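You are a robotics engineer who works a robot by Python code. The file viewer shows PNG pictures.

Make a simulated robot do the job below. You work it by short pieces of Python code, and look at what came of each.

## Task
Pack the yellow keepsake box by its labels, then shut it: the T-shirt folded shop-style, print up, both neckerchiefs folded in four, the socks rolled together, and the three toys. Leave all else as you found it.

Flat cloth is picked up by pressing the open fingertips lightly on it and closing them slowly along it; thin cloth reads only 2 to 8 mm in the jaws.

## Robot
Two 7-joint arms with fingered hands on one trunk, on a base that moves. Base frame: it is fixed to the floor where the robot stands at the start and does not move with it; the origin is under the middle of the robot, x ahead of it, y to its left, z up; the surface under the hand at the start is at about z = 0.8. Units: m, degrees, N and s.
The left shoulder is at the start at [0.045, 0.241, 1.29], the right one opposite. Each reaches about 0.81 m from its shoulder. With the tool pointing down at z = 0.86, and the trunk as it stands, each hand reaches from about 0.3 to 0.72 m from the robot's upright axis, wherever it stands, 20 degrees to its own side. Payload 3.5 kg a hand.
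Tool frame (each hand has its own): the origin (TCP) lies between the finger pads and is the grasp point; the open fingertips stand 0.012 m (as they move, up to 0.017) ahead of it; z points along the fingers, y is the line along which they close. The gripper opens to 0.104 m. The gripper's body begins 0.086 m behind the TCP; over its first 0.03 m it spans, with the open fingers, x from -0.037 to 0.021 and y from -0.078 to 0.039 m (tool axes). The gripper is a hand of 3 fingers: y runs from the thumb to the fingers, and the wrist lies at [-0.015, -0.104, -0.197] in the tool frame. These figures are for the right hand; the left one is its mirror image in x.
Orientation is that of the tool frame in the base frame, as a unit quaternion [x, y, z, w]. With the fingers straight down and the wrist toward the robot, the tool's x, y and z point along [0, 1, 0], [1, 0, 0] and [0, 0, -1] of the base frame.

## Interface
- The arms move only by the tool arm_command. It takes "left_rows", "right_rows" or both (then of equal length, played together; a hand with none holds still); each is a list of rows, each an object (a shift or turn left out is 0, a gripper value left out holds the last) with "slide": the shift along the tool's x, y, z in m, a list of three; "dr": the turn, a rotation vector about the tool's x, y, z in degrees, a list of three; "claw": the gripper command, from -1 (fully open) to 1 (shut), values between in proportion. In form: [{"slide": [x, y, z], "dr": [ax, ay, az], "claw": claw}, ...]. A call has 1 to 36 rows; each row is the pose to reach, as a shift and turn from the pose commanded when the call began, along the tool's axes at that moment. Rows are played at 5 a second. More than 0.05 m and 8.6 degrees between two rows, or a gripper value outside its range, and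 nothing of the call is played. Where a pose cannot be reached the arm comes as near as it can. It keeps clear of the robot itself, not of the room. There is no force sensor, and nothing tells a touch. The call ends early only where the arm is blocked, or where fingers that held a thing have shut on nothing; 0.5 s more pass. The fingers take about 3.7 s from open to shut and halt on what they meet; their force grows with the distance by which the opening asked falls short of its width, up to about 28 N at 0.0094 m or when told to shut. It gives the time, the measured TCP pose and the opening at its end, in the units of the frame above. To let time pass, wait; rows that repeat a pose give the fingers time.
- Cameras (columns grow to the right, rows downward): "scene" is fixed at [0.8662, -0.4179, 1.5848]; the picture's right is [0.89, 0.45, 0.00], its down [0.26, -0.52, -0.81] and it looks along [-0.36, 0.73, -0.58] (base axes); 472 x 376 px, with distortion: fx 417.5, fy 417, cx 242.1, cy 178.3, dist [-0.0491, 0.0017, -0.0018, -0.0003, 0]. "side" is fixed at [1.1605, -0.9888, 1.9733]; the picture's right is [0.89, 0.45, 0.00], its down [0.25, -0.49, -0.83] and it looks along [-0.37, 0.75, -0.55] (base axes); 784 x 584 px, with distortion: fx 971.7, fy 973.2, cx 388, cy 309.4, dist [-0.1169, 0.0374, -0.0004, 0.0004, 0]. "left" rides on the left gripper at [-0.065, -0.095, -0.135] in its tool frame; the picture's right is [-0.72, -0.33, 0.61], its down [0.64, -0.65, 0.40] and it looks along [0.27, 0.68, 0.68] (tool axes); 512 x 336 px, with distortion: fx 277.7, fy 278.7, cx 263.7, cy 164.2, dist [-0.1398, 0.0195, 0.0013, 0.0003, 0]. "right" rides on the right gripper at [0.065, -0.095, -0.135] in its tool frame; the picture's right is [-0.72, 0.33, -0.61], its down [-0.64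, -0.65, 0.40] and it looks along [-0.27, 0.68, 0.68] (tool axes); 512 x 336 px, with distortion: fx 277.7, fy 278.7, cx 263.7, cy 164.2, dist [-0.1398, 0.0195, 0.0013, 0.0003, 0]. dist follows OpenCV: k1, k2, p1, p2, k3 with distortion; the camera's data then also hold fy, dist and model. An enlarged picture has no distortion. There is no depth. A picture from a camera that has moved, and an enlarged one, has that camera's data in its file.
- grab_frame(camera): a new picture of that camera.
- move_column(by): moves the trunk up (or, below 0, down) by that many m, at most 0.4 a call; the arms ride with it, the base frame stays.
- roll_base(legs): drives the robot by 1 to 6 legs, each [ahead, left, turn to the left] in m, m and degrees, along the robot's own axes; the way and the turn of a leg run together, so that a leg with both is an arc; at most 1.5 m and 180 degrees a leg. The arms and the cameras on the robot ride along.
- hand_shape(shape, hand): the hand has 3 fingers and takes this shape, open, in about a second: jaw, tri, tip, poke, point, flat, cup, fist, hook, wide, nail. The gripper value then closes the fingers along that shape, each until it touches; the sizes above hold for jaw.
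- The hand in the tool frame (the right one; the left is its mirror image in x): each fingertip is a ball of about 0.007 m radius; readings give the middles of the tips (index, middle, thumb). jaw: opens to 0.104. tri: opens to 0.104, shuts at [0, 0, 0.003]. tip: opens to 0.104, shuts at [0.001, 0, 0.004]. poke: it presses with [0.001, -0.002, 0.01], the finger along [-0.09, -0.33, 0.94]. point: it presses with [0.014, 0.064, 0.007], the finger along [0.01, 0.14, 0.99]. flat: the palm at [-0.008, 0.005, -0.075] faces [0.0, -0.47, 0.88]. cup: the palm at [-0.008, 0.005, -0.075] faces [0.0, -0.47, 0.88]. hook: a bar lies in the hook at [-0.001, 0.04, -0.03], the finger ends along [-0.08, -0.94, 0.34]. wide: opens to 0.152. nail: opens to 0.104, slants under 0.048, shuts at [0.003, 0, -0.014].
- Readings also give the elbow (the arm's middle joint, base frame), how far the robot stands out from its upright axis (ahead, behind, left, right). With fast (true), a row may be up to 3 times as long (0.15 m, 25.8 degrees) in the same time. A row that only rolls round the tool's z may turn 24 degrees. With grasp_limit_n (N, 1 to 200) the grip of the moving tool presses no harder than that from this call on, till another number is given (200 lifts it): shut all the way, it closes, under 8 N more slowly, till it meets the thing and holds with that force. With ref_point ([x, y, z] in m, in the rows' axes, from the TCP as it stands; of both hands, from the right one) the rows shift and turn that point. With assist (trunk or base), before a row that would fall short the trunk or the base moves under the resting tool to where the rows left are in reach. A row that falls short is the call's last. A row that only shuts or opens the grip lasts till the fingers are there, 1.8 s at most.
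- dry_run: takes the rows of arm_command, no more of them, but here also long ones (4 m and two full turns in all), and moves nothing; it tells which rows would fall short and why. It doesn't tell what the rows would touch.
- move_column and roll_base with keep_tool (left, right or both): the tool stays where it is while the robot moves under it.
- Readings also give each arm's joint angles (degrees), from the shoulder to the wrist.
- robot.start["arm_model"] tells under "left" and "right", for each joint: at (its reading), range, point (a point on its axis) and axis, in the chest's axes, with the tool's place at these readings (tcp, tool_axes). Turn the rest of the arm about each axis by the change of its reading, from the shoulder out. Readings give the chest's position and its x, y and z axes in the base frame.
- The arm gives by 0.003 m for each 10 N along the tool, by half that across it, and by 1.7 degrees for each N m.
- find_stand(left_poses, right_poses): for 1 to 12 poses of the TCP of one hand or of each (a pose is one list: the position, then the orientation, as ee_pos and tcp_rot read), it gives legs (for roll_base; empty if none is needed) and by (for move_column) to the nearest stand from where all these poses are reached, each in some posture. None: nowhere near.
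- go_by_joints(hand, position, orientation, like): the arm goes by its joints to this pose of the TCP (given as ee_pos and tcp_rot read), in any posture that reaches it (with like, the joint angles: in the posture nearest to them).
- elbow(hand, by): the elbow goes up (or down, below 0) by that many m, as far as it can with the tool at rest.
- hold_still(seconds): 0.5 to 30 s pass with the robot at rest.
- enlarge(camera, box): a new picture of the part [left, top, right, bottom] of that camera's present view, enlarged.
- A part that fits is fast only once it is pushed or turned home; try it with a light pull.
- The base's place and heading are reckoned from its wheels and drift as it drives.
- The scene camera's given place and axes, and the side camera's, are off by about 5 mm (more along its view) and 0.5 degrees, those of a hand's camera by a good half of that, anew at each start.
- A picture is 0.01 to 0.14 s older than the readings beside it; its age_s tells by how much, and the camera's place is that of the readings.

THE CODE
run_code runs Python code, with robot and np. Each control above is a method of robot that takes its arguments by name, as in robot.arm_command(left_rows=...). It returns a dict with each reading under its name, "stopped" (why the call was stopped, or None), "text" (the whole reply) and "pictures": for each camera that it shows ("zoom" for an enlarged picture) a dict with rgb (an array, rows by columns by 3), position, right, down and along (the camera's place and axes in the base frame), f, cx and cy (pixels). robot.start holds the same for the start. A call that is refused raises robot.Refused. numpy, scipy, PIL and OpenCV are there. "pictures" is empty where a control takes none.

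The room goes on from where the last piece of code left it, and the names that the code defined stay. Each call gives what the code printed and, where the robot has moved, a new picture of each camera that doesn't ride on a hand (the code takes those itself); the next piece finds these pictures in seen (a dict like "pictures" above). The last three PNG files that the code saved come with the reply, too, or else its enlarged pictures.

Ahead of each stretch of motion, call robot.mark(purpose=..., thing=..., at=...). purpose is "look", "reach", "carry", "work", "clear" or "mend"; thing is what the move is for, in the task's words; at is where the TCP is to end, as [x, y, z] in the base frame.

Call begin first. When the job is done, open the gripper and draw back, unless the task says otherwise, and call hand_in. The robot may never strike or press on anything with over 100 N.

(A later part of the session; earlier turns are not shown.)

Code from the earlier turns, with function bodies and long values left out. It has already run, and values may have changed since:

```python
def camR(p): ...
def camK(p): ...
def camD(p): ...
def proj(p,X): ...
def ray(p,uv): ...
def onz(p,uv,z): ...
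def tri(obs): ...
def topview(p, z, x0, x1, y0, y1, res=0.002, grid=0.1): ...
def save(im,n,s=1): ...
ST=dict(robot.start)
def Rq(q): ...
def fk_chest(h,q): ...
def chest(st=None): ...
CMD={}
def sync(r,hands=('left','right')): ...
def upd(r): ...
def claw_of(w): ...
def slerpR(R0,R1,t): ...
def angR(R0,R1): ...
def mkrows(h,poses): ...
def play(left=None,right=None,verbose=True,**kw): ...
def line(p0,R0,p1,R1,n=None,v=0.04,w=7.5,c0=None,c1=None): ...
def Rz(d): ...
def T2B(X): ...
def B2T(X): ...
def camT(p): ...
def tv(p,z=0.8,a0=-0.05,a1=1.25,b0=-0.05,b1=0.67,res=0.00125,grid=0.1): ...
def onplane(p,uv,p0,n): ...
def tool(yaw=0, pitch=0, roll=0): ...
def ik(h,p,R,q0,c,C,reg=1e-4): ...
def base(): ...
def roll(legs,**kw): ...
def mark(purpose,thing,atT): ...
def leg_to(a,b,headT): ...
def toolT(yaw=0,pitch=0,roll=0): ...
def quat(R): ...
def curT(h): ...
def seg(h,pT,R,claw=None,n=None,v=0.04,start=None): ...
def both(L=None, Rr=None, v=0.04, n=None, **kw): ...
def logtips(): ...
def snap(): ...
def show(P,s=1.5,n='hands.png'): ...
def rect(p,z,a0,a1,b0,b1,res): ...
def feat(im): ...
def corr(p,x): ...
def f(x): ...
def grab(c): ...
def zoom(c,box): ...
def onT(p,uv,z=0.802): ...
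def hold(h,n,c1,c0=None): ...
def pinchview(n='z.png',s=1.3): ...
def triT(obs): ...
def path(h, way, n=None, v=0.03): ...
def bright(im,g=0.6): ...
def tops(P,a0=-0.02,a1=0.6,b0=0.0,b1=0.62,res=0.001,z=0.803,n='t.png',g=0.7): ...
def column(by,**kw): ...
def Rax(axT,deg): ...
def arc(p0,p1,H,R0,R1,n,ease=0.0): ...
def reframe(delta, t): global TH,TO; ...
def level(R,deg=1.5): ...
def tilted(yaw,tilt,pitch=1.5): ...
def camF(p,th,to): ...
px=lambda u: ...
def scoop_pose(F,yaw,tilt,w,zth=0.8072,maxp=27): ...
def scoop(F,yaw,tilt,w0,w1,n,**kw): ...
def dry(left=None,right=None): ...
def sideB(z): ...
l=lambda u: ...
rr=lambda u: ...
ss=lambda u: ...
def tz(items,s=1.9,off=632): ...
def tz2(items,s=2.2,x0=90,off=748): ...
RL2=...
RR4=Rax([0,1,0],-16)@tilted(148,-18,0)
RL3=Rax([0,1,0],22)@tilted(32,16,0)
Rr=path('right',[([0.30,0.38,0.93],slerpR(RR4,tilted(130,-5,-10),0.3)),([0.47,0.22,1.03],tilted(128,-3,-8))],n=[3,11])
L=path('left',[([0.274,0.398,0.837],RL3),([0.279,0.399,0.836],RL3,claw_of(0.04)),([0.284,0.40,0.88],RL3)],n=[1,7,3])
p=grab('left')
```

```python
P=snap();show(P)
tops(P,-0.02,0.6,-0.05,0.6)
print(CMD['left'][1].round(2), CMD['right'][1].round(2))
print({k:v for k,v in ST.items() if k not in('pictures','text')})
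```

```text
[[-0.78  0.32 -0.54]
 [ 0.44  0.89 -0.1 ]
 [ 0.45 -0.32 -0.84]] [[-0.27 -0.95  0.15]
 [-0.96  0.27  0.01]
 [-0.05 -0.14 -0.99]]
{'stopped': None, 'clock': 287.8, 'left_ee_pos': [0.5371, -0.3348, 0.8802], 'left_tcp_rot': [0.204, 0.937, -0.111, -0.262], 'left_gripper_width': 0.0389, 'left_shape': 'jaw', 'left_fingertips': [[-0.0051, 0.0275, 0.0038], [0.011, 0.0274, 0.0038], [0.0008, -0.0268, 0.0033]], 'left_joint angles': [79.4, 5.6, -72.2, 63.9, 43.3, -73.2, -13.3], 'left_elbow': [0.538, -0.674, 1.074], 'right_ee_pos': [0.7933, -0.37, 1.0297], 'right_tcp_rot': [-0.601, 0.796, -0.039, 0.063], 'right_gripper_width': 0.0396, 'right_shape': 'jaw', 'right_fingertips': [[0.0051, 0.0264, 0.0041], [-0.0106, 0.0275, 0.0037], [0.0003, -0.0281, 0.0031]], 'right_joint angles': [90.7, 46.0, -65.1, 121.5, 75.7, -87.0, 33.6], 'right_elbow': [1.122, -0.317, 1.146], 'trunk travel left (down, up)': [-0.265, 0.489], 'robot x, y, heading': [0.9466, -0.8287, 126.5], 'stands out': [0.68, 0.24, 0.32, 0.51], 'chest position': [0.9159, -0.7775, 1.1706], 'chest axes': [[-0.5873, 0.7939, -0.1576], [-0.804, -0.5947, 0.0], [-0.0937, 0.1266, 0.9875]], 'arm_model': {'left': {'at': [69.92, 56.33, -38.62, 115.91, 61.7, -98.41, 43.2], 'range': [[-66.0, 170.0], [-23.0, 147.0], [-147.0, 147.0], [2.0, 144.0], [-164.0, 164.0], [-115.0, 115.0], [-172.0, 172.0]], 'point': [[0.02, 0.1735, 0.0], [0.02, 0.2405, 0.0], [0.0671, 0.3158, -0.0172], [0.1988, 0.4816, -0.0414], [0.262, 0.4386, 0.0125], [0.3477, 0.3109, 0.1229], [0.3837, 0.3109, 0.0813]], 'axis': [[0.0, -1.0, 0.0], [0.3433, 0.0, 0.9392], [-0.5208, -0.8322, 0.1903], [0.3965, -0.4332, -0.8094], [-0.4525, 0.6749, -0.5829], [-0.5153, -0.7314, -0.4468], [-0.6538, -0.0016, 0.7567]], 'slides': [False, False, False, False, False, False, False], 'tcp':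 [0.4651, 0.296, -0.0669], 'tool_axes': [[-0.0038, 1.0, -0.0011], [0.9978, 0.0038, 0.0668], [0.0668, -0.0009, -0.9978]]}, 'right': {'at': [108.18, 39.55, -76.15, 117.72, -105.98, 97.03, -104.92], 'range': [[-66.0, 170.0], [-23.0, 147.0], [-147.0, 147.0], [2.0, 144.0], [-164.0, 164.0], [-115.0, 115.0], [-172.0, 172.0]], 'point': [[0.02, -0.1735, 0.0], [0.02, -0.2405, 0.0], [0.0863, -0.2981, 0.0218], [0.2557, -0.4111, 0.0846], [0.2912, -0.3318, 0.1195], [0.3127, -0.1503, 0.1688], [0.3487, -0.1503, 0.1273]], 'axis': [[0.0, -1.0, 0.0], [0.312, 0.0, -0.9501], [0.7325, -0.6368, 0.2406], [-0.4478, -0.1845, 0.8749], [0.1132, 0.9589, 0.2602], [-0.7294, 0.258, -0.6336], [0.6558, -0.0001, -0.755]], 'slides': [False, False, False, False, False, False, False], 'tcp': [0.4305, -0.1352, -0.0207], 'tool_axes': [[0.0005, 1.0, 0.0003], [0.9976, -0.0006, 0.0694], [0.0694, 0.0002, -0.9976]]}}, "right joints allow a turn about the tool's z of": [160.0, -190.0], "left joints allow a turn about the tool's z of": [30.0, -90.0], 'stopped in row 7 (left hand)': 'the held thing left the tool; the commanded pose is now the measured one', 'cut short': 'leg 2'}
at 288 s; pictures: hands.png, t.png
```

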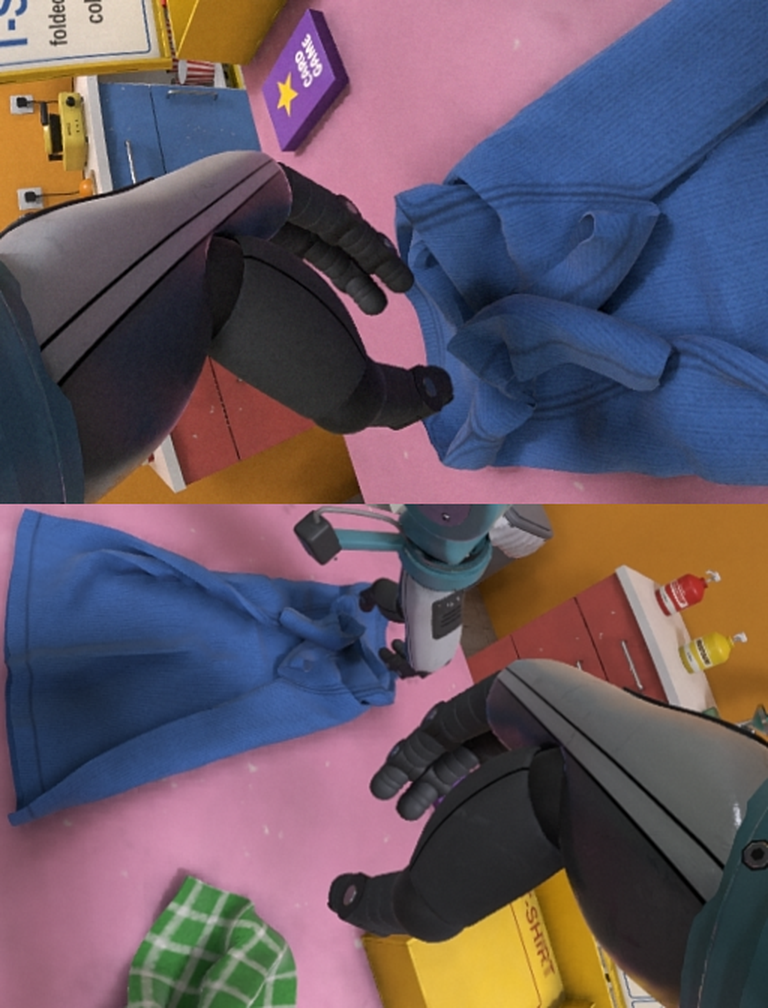

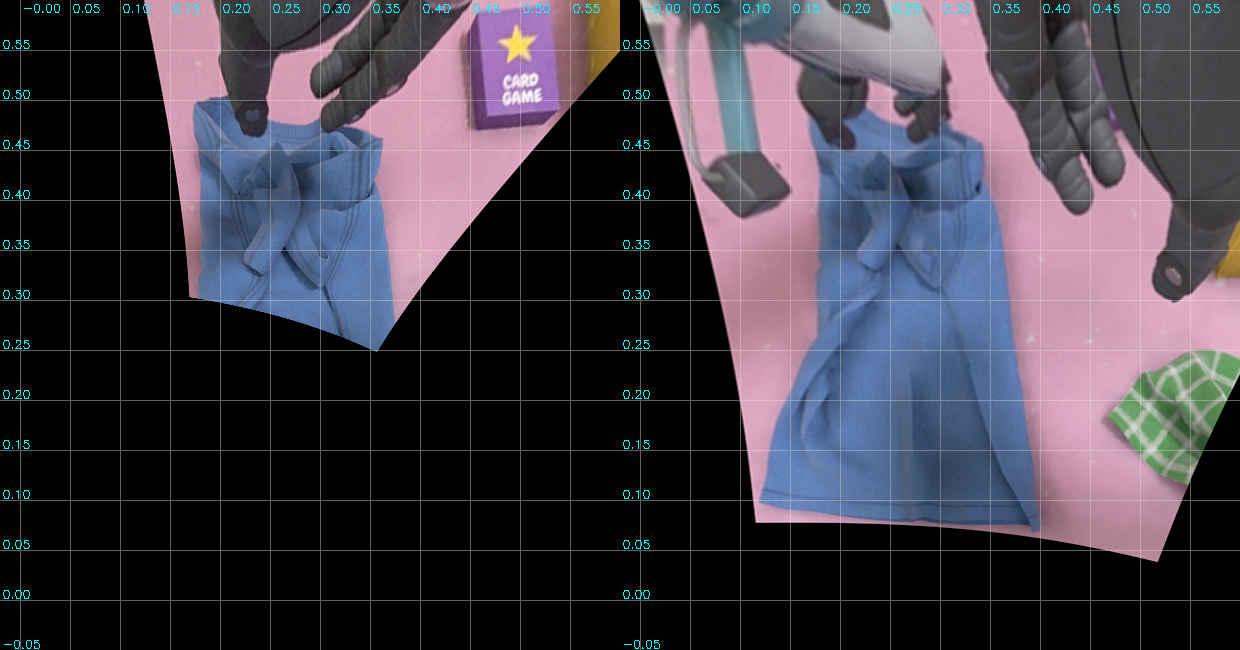

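```python
z1=zoom('right',[0,0,200,130]);z2=zoom('right',[0,110,200,240])
save(bright(np.vstack([z1['rgb'],z2['rgb']]),0.7),'z.png',1.4)
print(z1['rgb'].shape)
```

```text
(333, 512, 3)
at 288 s; pictures: z.png
```

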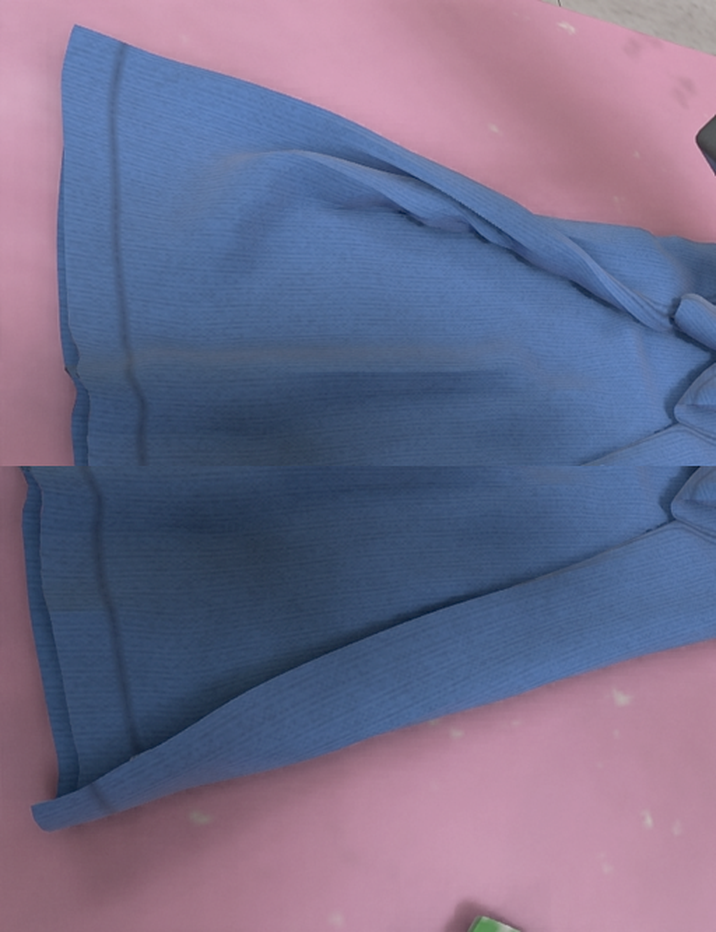

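```python
RL=tilted(5,0,3);RR=tilted(175,0,3)
L=path('left',[((0.23,0.31,0.95),slerpR(CMD['left'][1],RL,0.4)),((0.125,0.125,0.91),RL)],n=[4,7])
Rr=path('right',[((0.405,0.10,0.92),RR)],n=[11])
print(dry(L,Rr))
mark('reach','T-shirt hem corners',(0.125,0.125,0.91))
play(L,Rr)
P=snap();show(P)
tops(P,-0.02,0.6,-0.05,0.6)
```

```text
True
left err mm [0.4 0.2 0.3] ang 0.5 w 0.0389 q [48.3, 69.3, -46.4, 127.5, 98.3, -62.6, -39.4]
right err mm [-0.4 -0.8 -0.4] ang 0.4 w 0.0396 q [69.9, 51.4, -70.9, 135.3, 77.8, -59.7, -6.0]
at 290 s; pictures: scene, side, hands.png, t.png
```

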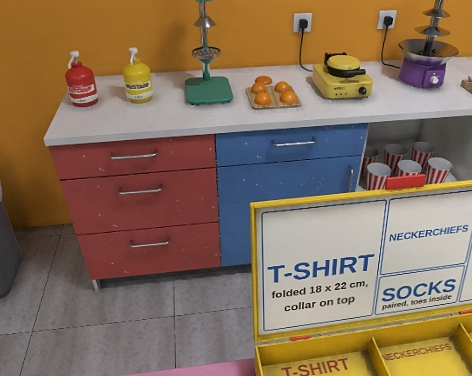

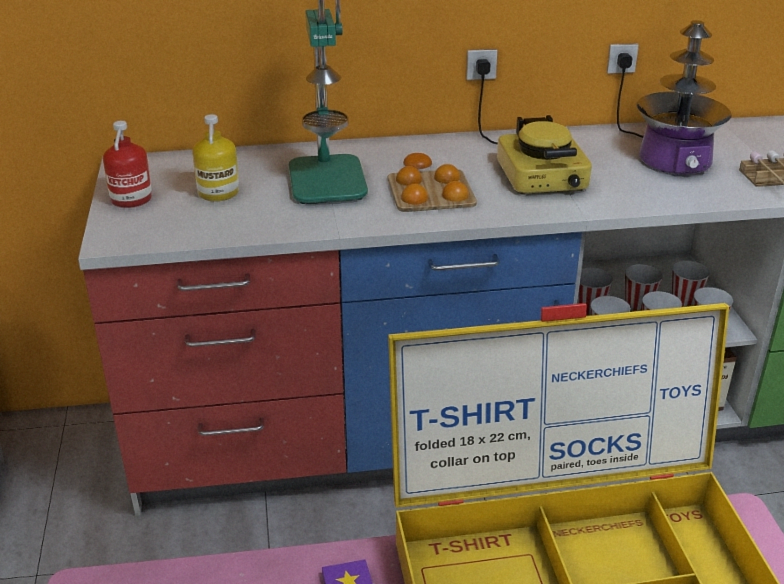

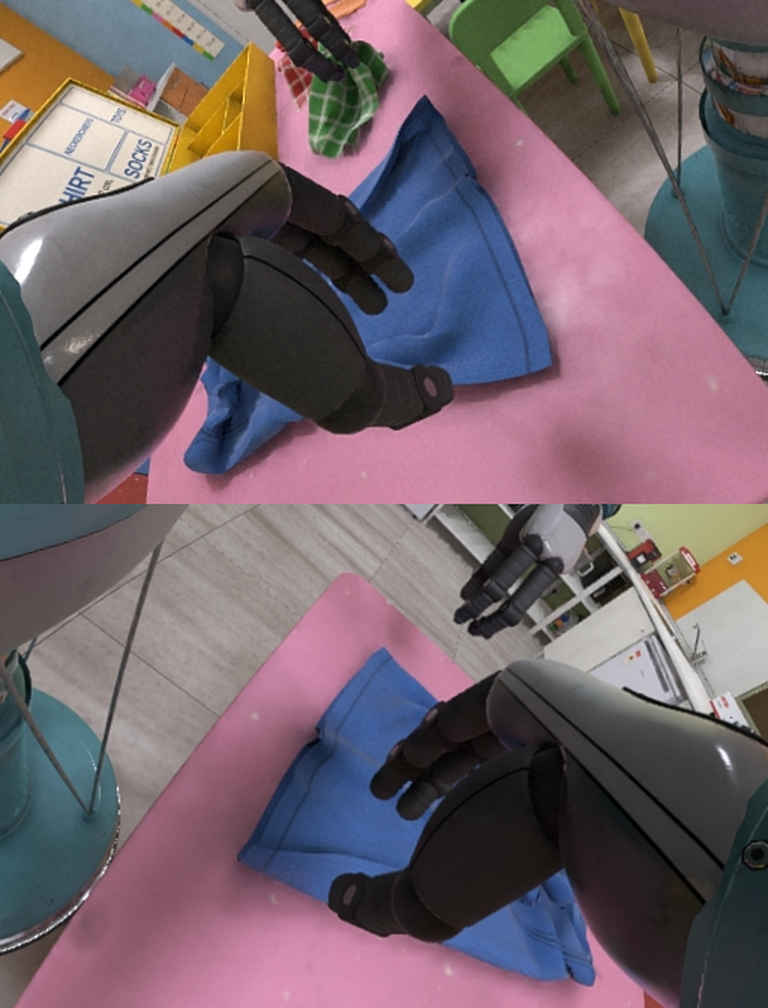

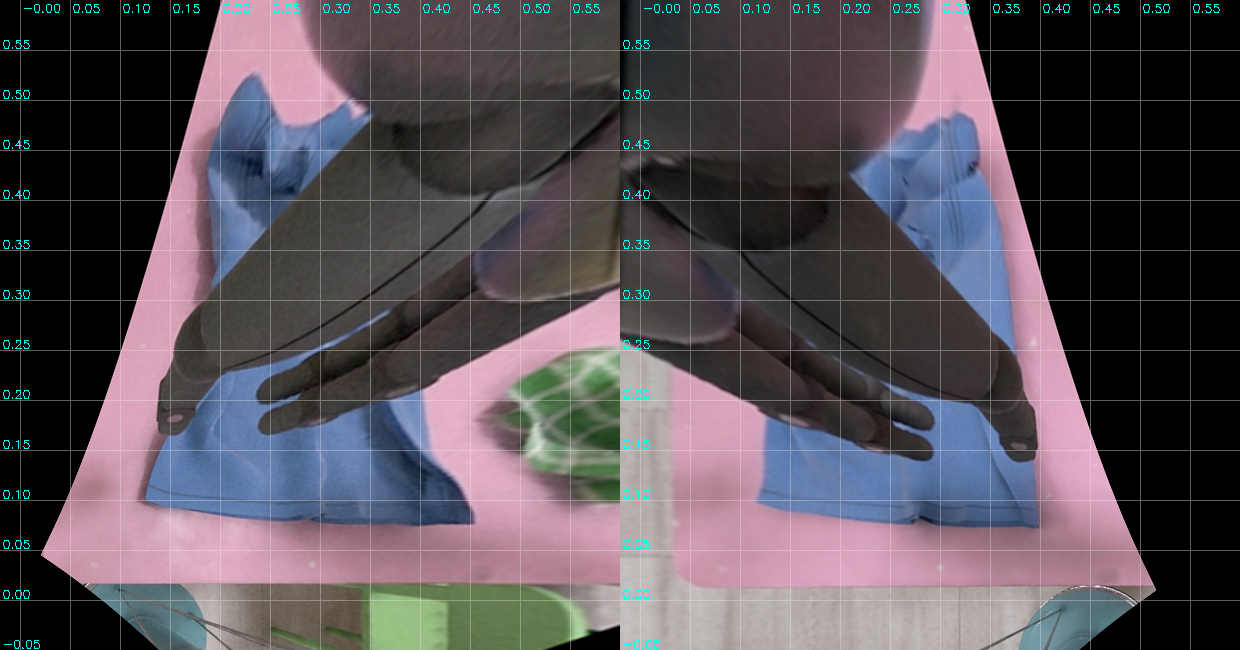

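```python
def th(items,s=1.5,off=504):
    for n_,u,v in items:
        X,e=triT([(P['left'],np.array(u)/s),(P['right'],(np.array(v)-[0,off])/s)]);print(n_,X.round(3),e)
th([('Lcorner',(552,364),(384,647)),('Rcorner',(425,95),(237,857)),('pleat',(474,178),(318,738))])
Za=zoom('left',[230,40,380,140]);Zb=zoom('right',[140,170,290,270])
save(bright(np.vstack([Za['rgb'],Zb['rgb']]),0.7),'z.png',1.5);print(Za['rgb'].shape)
```

```text
Lcorner [0.123 0.098 0.807] [0.0008 0.0008]
Rcorner [0.407 0.071 0.827] [0.0029 0.0029]
pleat [0.285 0.081 0.809] [0.0003 0.0003]
(333, 512, 3)
at 290 s; pictures: z.png
```

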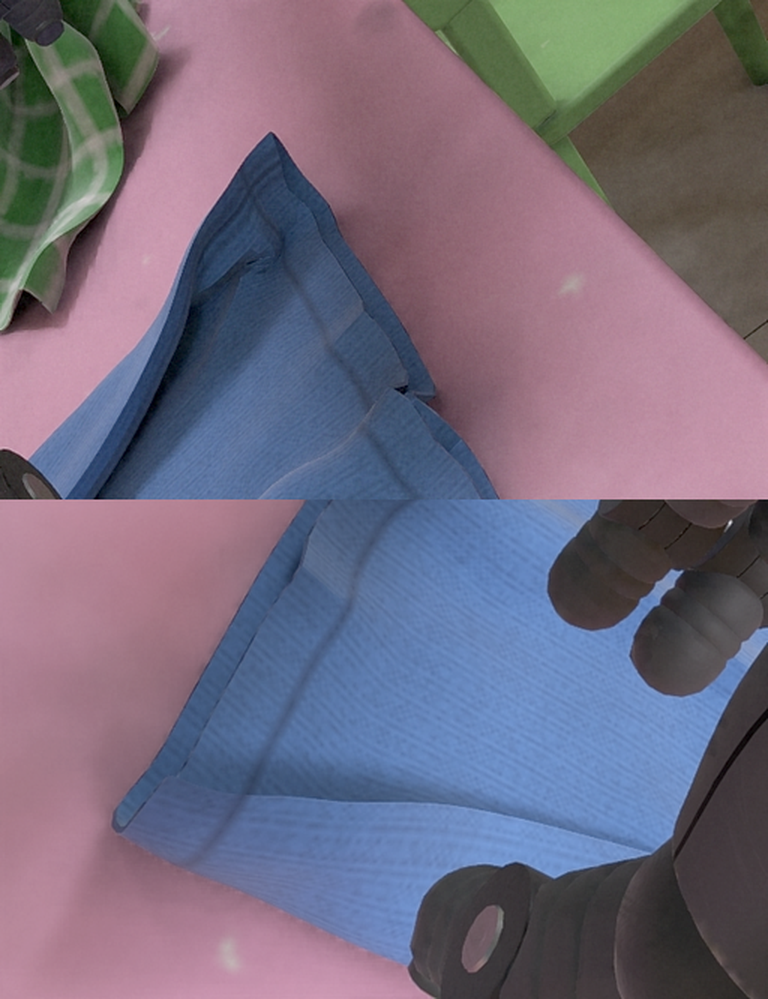

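```python
RL=tilted(-6,0,1.5);RR=tilted(180,0,1.5)
L=path('left',[((0.134,0.116,0.83),RL),((0.134,0.116,0.8118),RL)],n=[4,3])
Rr=path('right',[((0.396,0.089,0.845),RR),((0.396,0.089,0.8185),RR)],n=[4,3])
print(dry(L,Rr))
mark('reach','T-shirt hem corners',(0.134,0.116,0.812))
play(L,Rr)
pinchview('z0.png')
play(hold('left',9,1.0),hold('right',9,1.0),grasp_limit_n=8)
pinchview('z1.png');P=snap();show(P)
```

```text
True
left err mm [0.1 0.3 0.5] ang 0.2 w 0.0396 q [43.1, 61.4, -55.6, 117.8, 92.1, -61.3, -55.9]
right err mm [-0.1  0.  -0.1] ang 0.1 w 0.0396 q [59.2, 47.5, -79.0, 126.6, 68.0, -53.0, -16.9]
left err mm [0.1 0.3 0.3] ang 0.2 w 0.0081 q [43.1, 61.4, -55.6, 117.8, 92.0, -61.3, -55.8]
right err mm [-0.   0.  -0.1] ang 0.1 w 0.01 q [59.2, 47.5, -79.0, 126.6, 67.9, -53.0, -16.9]
at 296 s; pictures: scene, side, z0.png, z1.png, hands.png
```

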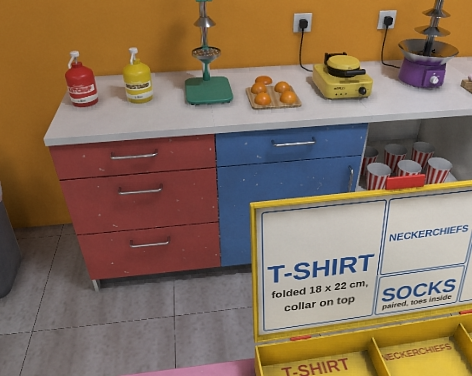

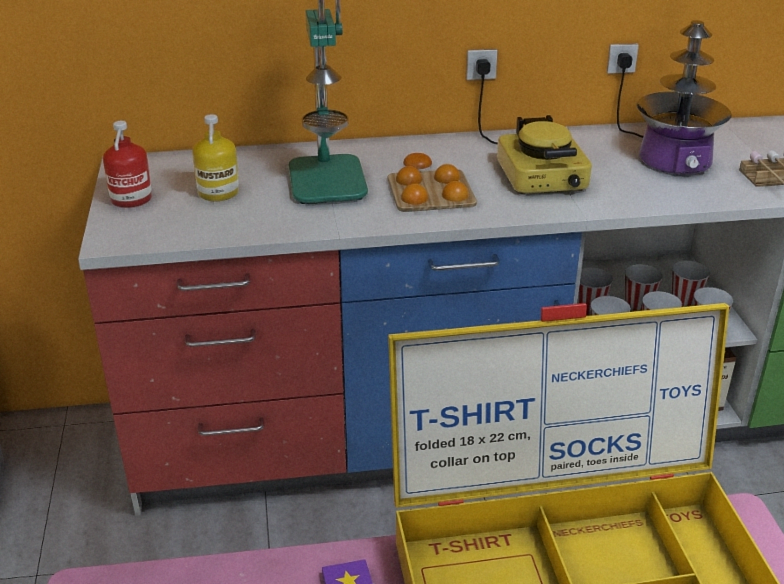

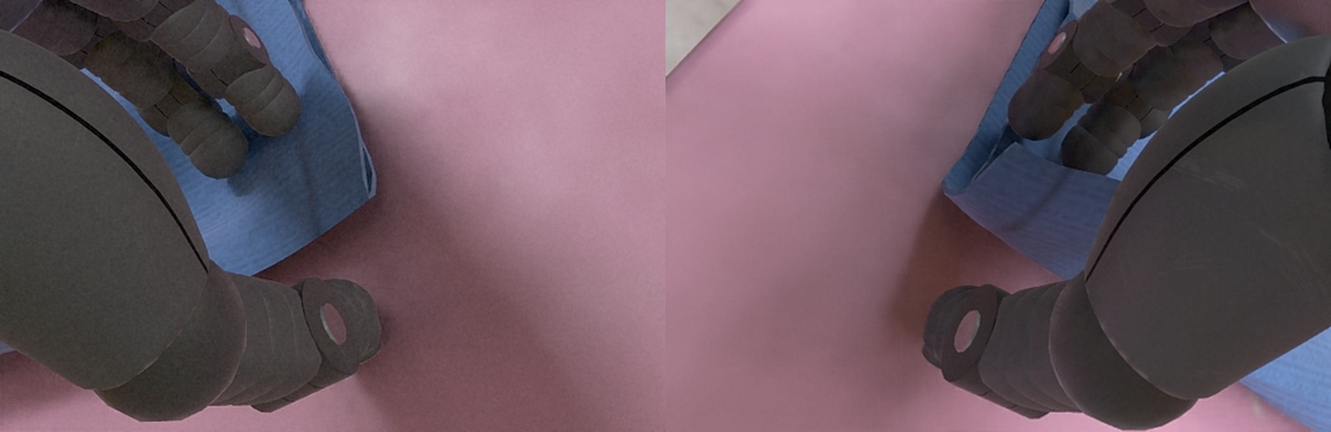

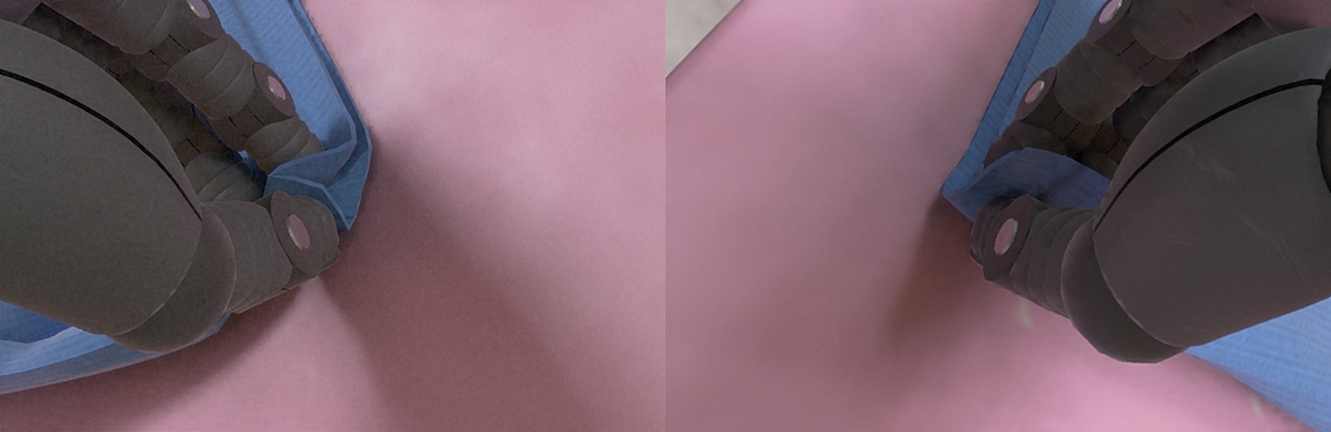

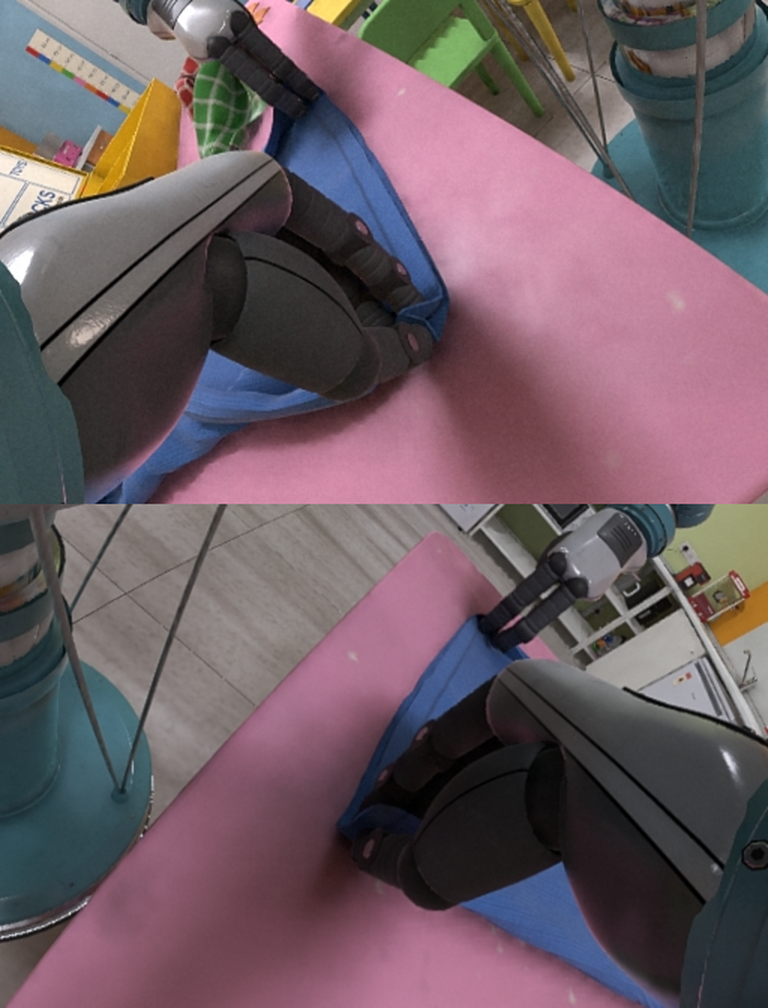

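```python
RL=tilted(0,0,1.5);RR=tilted(180,0,1.5)
L=path('left',[((0.135,0.112,0.819),tilted(-5,0,1.5)),((0.136,0.058,0.819),RL)],n=[2,6])
Rr=path('right',[((0.397,0.087,0.820),RR),((0.402,0.058,0.820),RR)],n=[2,6])
print(dry(L,Rr))
mark('work','T-shirt: draw the hem to the front edge',(0.136,0.0,0.819))
play(L,Rr)
roll([[-0.058,0,0]])
print(curT('left'),curT('right'),ST['left_gripper_width'],ST['right_gripper_width'])
P=snap();show(P);tops(P,-0.02,0.6,-0.1,0.5)
```

```text
True
left err mm [-0.1  0.1 -0.4] ang 0.3 w 0.0059 q [35.6, 70.9, -55.9, 132.1, 84.4, -51.4, -43.7]
right err mm [-0.6  0.5  0. ] ang 0.1 w 0.0067 q [57.8, 50.5, -80.9, 132.9, 62.8, -52.5, -12.1]
stopped None base T [ 0.3281 -0.2995] head T 90.3
[0.137  0.0021 0.8187] [0.403  0.0023 0.8197] 0.0059 0.0067
at 300 s; pictures: scene, side, hands.png, t.png
```

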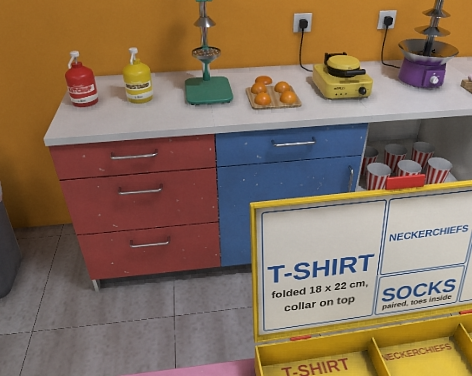

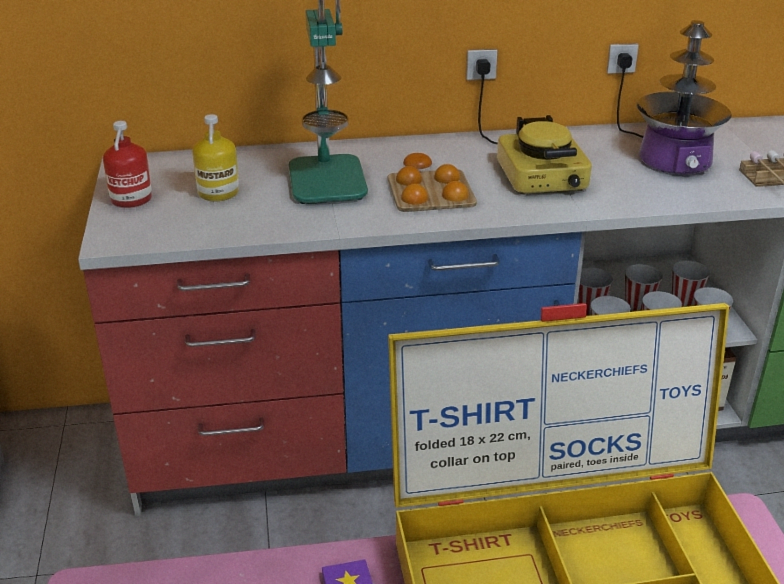

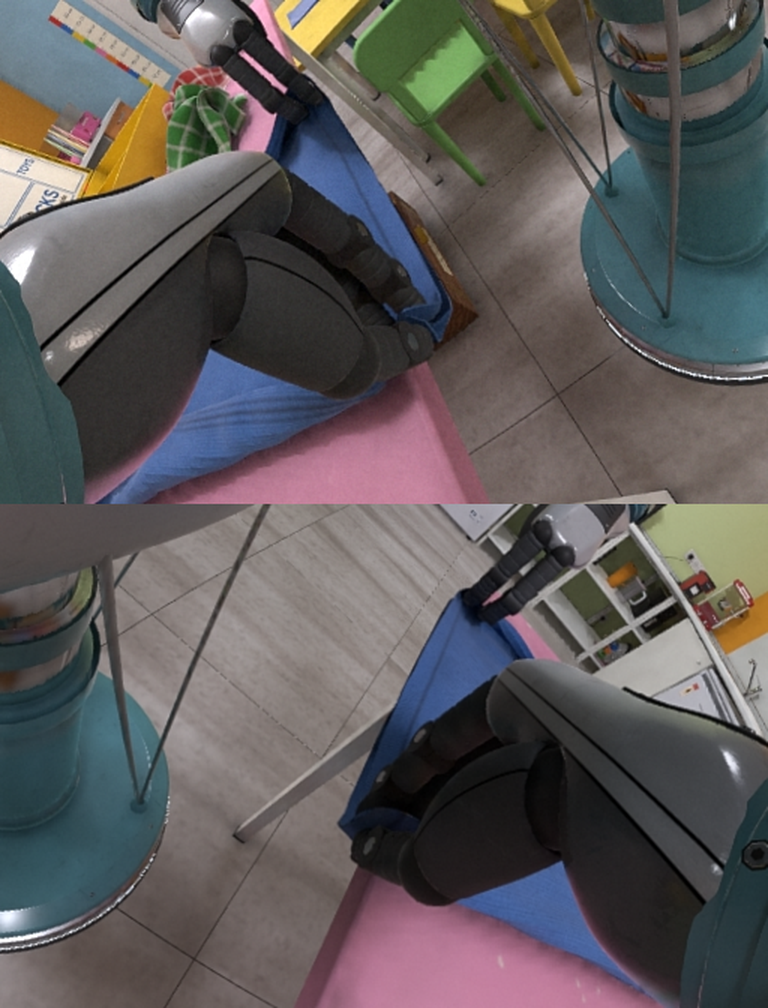

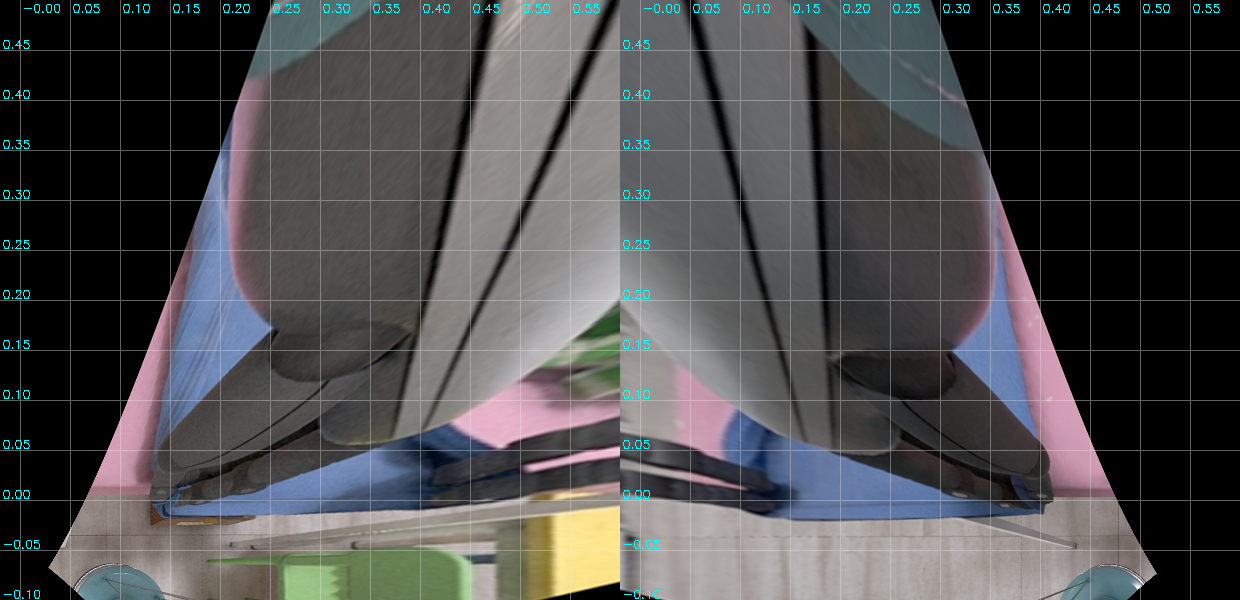

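```python
RL2=tilted(0,0,8);RR2=tilted(180,0,8)
L=arc(curT('left'),(0.220,-0.005,0.835),0.016,CMD['left'][1],RL2,12)
Rr=arc(curT('right'),(0.320,-0.005,0.835),0.016,CMD['right'][1],RR2,12)
print(dry(L,Rr))
mark('work','T-shirt: fold the sides in at the hem',(0.22,-0.005,0.835))
play(L,Rr)
P=snap();show(P);tops(P,0.05,0.5,-0.1,0.35,res=0.0007,z=0.812)
```

```text
True
left err mm [-0.  -0.4  0.2] ang 0.3 w 0.0059 q [37.0, 58.5, -57.4, 135.2, 74.5, -52.9, -30.6]
right err mm [-0.6 -1.   0.2] ang 0.3 w 0.0067 q [55.9, 36.9, -79.9, 130.0, 55.5, -53.3, -3.2]
at 303 s; pictures: scene, side, hands.png, t.png
```

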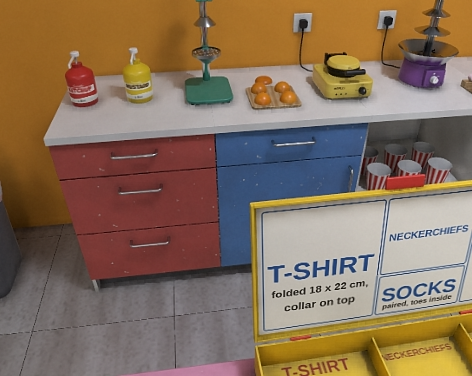

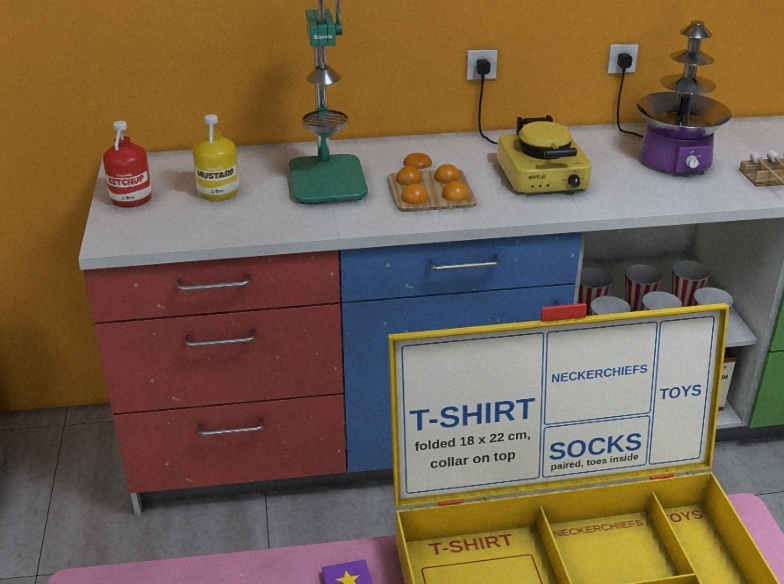

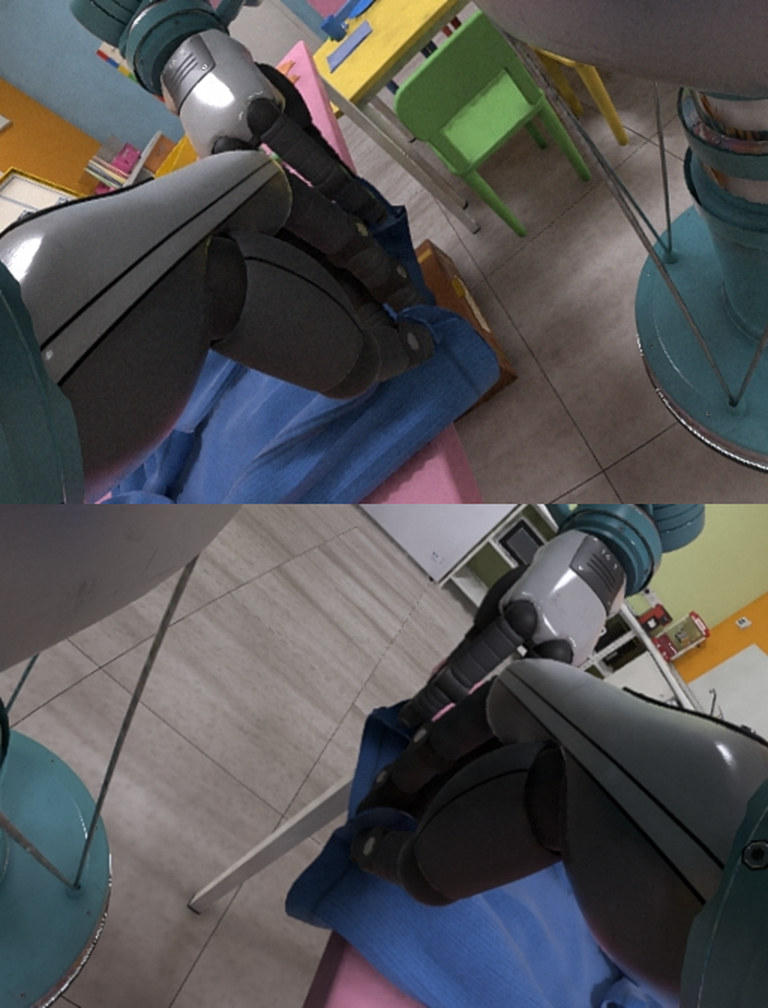

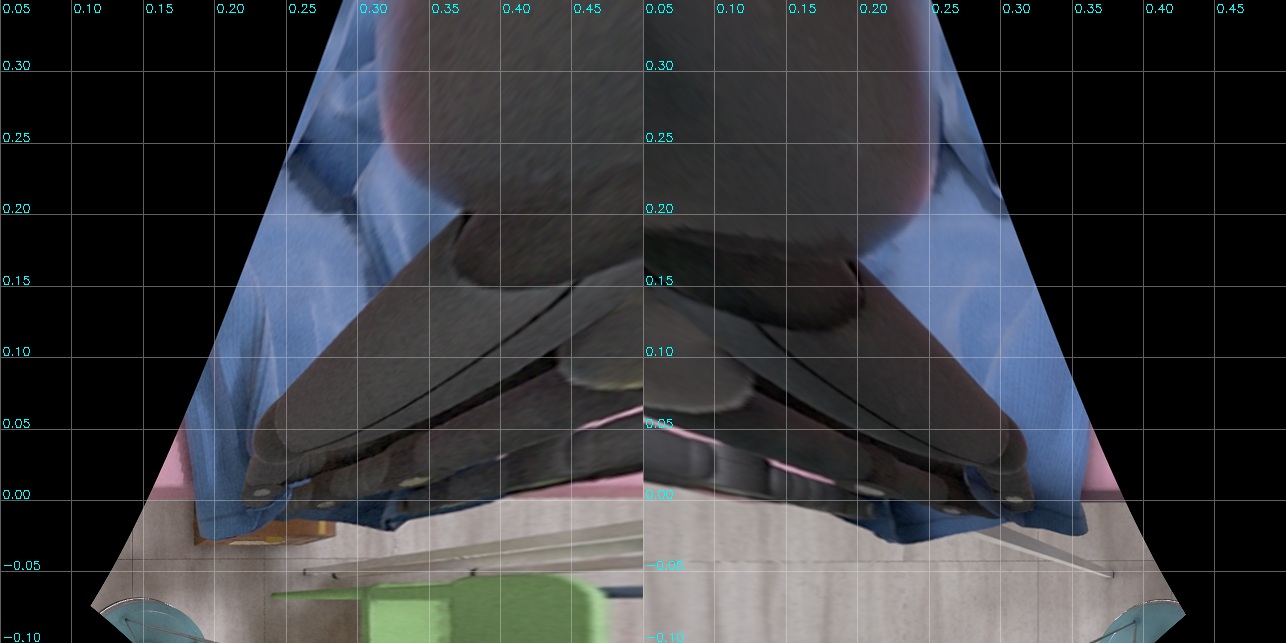

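```python
RL3=tilted(0,0,10);RR3=tilted(180,0,10)
c=claw_of(0.028)
L=path('left',[((0.230,-0.005,0.822),RL3)],n=[3]);Rr=path('right',[((0.310,-0.005,0.822),RR3)],n=[3])
L+=[(L[-1][0],RL3,c)]*2;Rr+=[(Rr[-1][0],RR3,c)]*2
print(dry(L,Rr))
mark('work','T-shirt: lay the side flaps down',(0.23,-0.005,0.822))
play(L,Rr)
P=snap();show(P,n='h0.png')
```

```text
True
left err mm [-7.7 -3.8 -1.8] ang 1.5 w 0.0278 q [33.6, 59.3, -57.6, 132.6, 75.7, -47.2, -35.3]
right err mm [ 4.8  5.7 -2.1] ang 1.6 w 0.0263 q [52.5, 38.6, -80.2, 128.2, 53.7, -47.3, -6.0]
at 306 s; pictures: scene, side, h0.png
```

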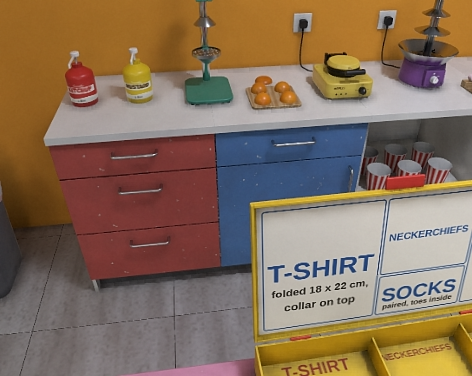

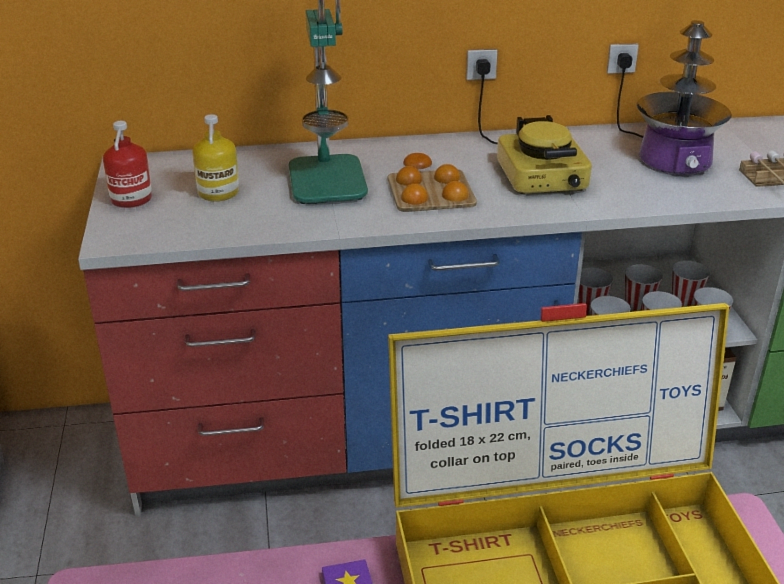

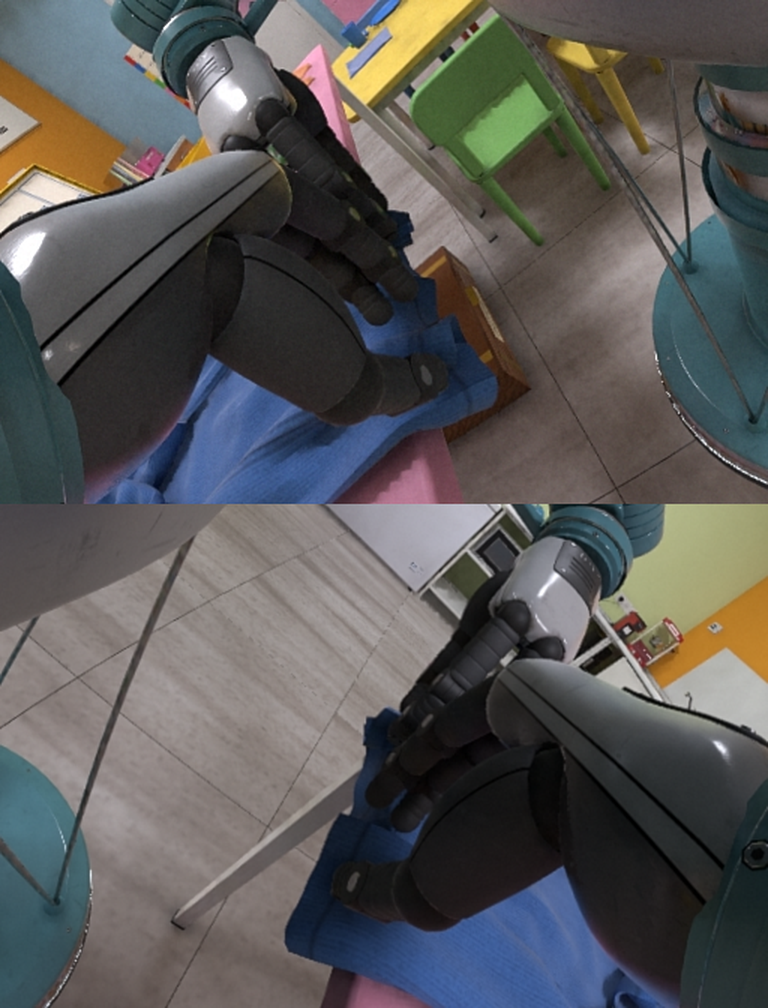

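```python
RLs=tilted(25,12,0);RRs=tilted(155,-12,0)
L=path('left',[((0.220,-0.005,0.835),RL3),((0.212,-0.003,0.87),RL3),((0.13,0.13,0.99),RLs)],n=[2,2,7])
Rr=path('right',[((0.320,-0.005,0.835),RR3),((0.328,-0.003,0.87),RR3),((0.41,0.13,0.99),RRs)],n=[2,2,7])
print(dry(L,Rr))
mark('reach','T-shirt shoulders',(0.13,0.13,0.99))
play(L,Rr)
P=snap();show(P);tops(P,0.05,0.5,-0.1,0.5,res=0.0007,z=0.812)
```

```text
True
left err mm [ 0.4 -0.   0.7] ang 0.2 w 0.03 q [61.7, 62.9, -42.3, 133.1, 78.7, -72.8, -6.7]
right err mm [-0.2 -0.5  0.2] ang 0.4 w 0.0274 q [80.1, 43.0, -64.5, 131.7, 65.7, -76.3, 15.7]
at 309 s; pictures: scene, side, hands.png, t.png
```

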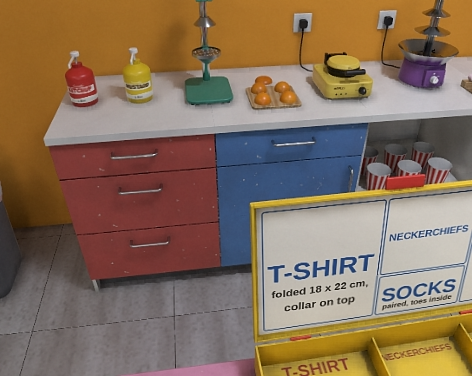

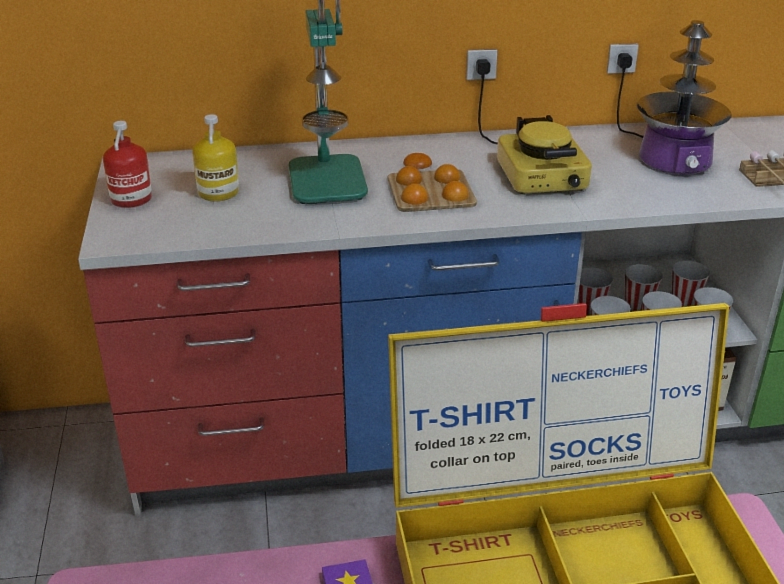

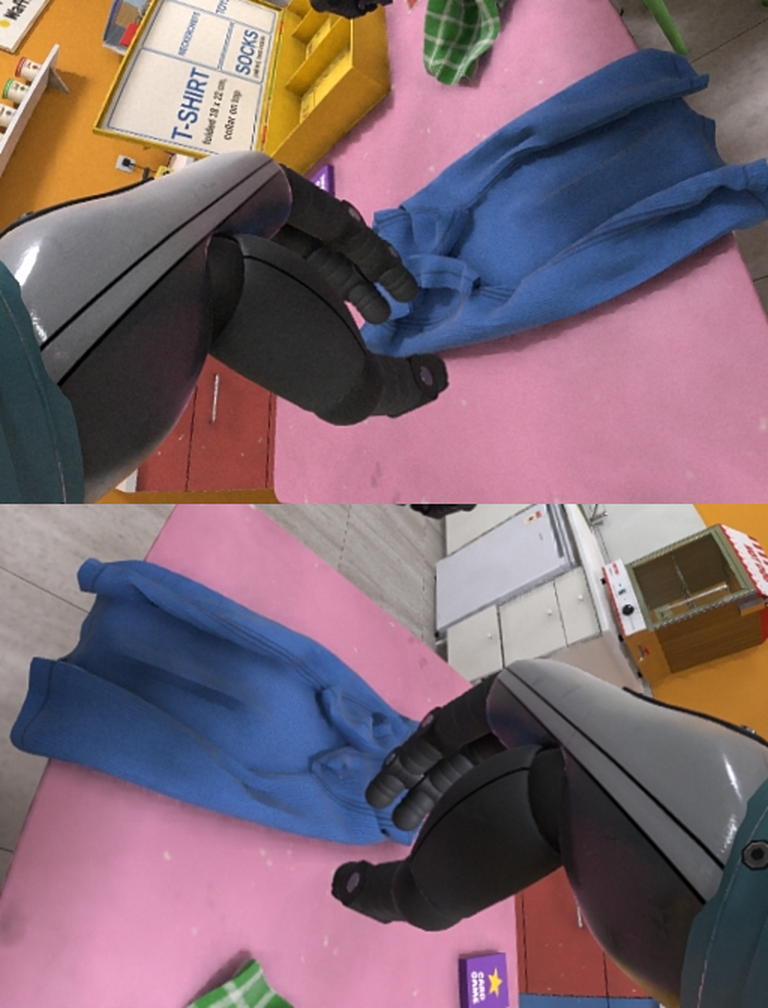

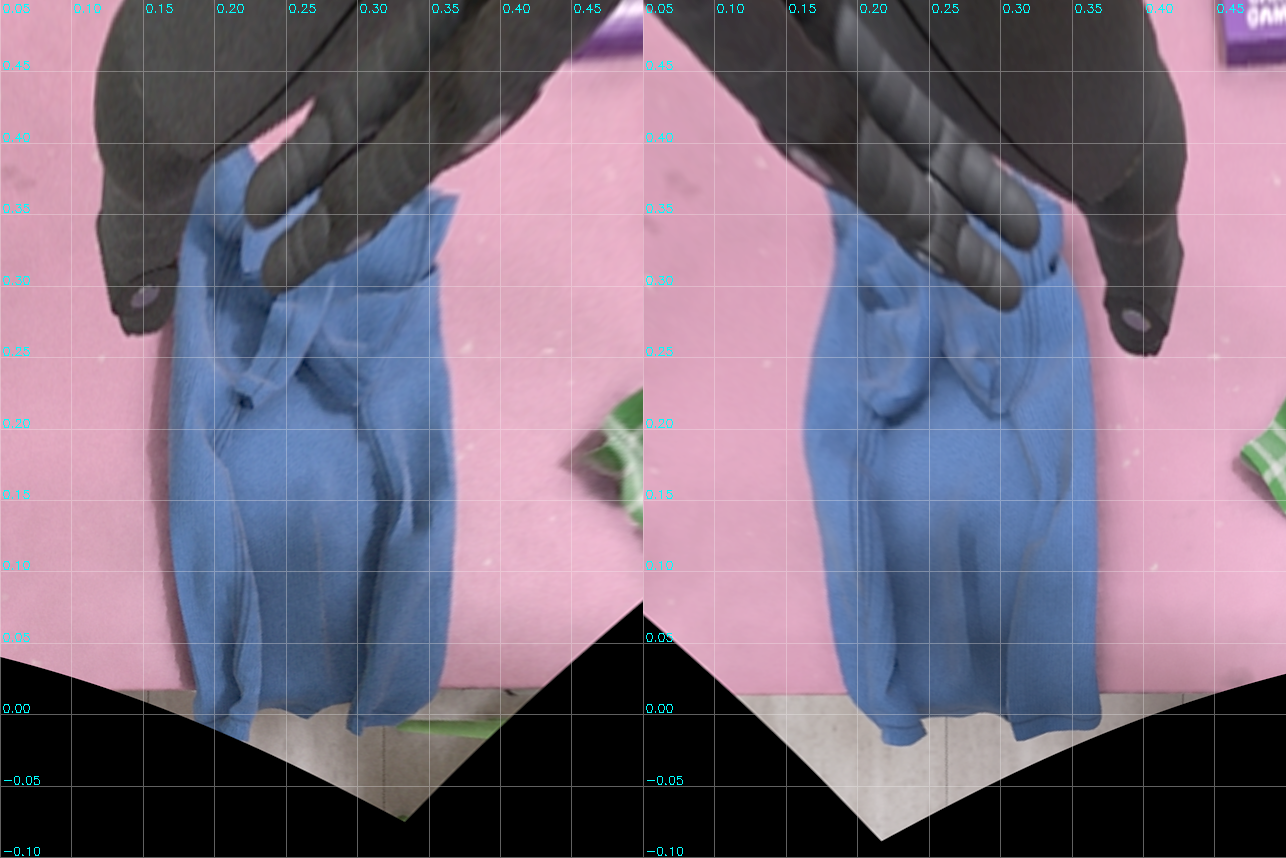

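```python
Za=zoom('left',[250,20,512,250]);Zb=zoom('right',[0,20,262,250])
print(Za['rgb'].shape)
save(bright(np.hstack([Za['rgb'],Zb['rgb']]),0.7),'z.png',1.5)
```

```text
(333, 512, 3)
at 309 s; pictures: z.png
```

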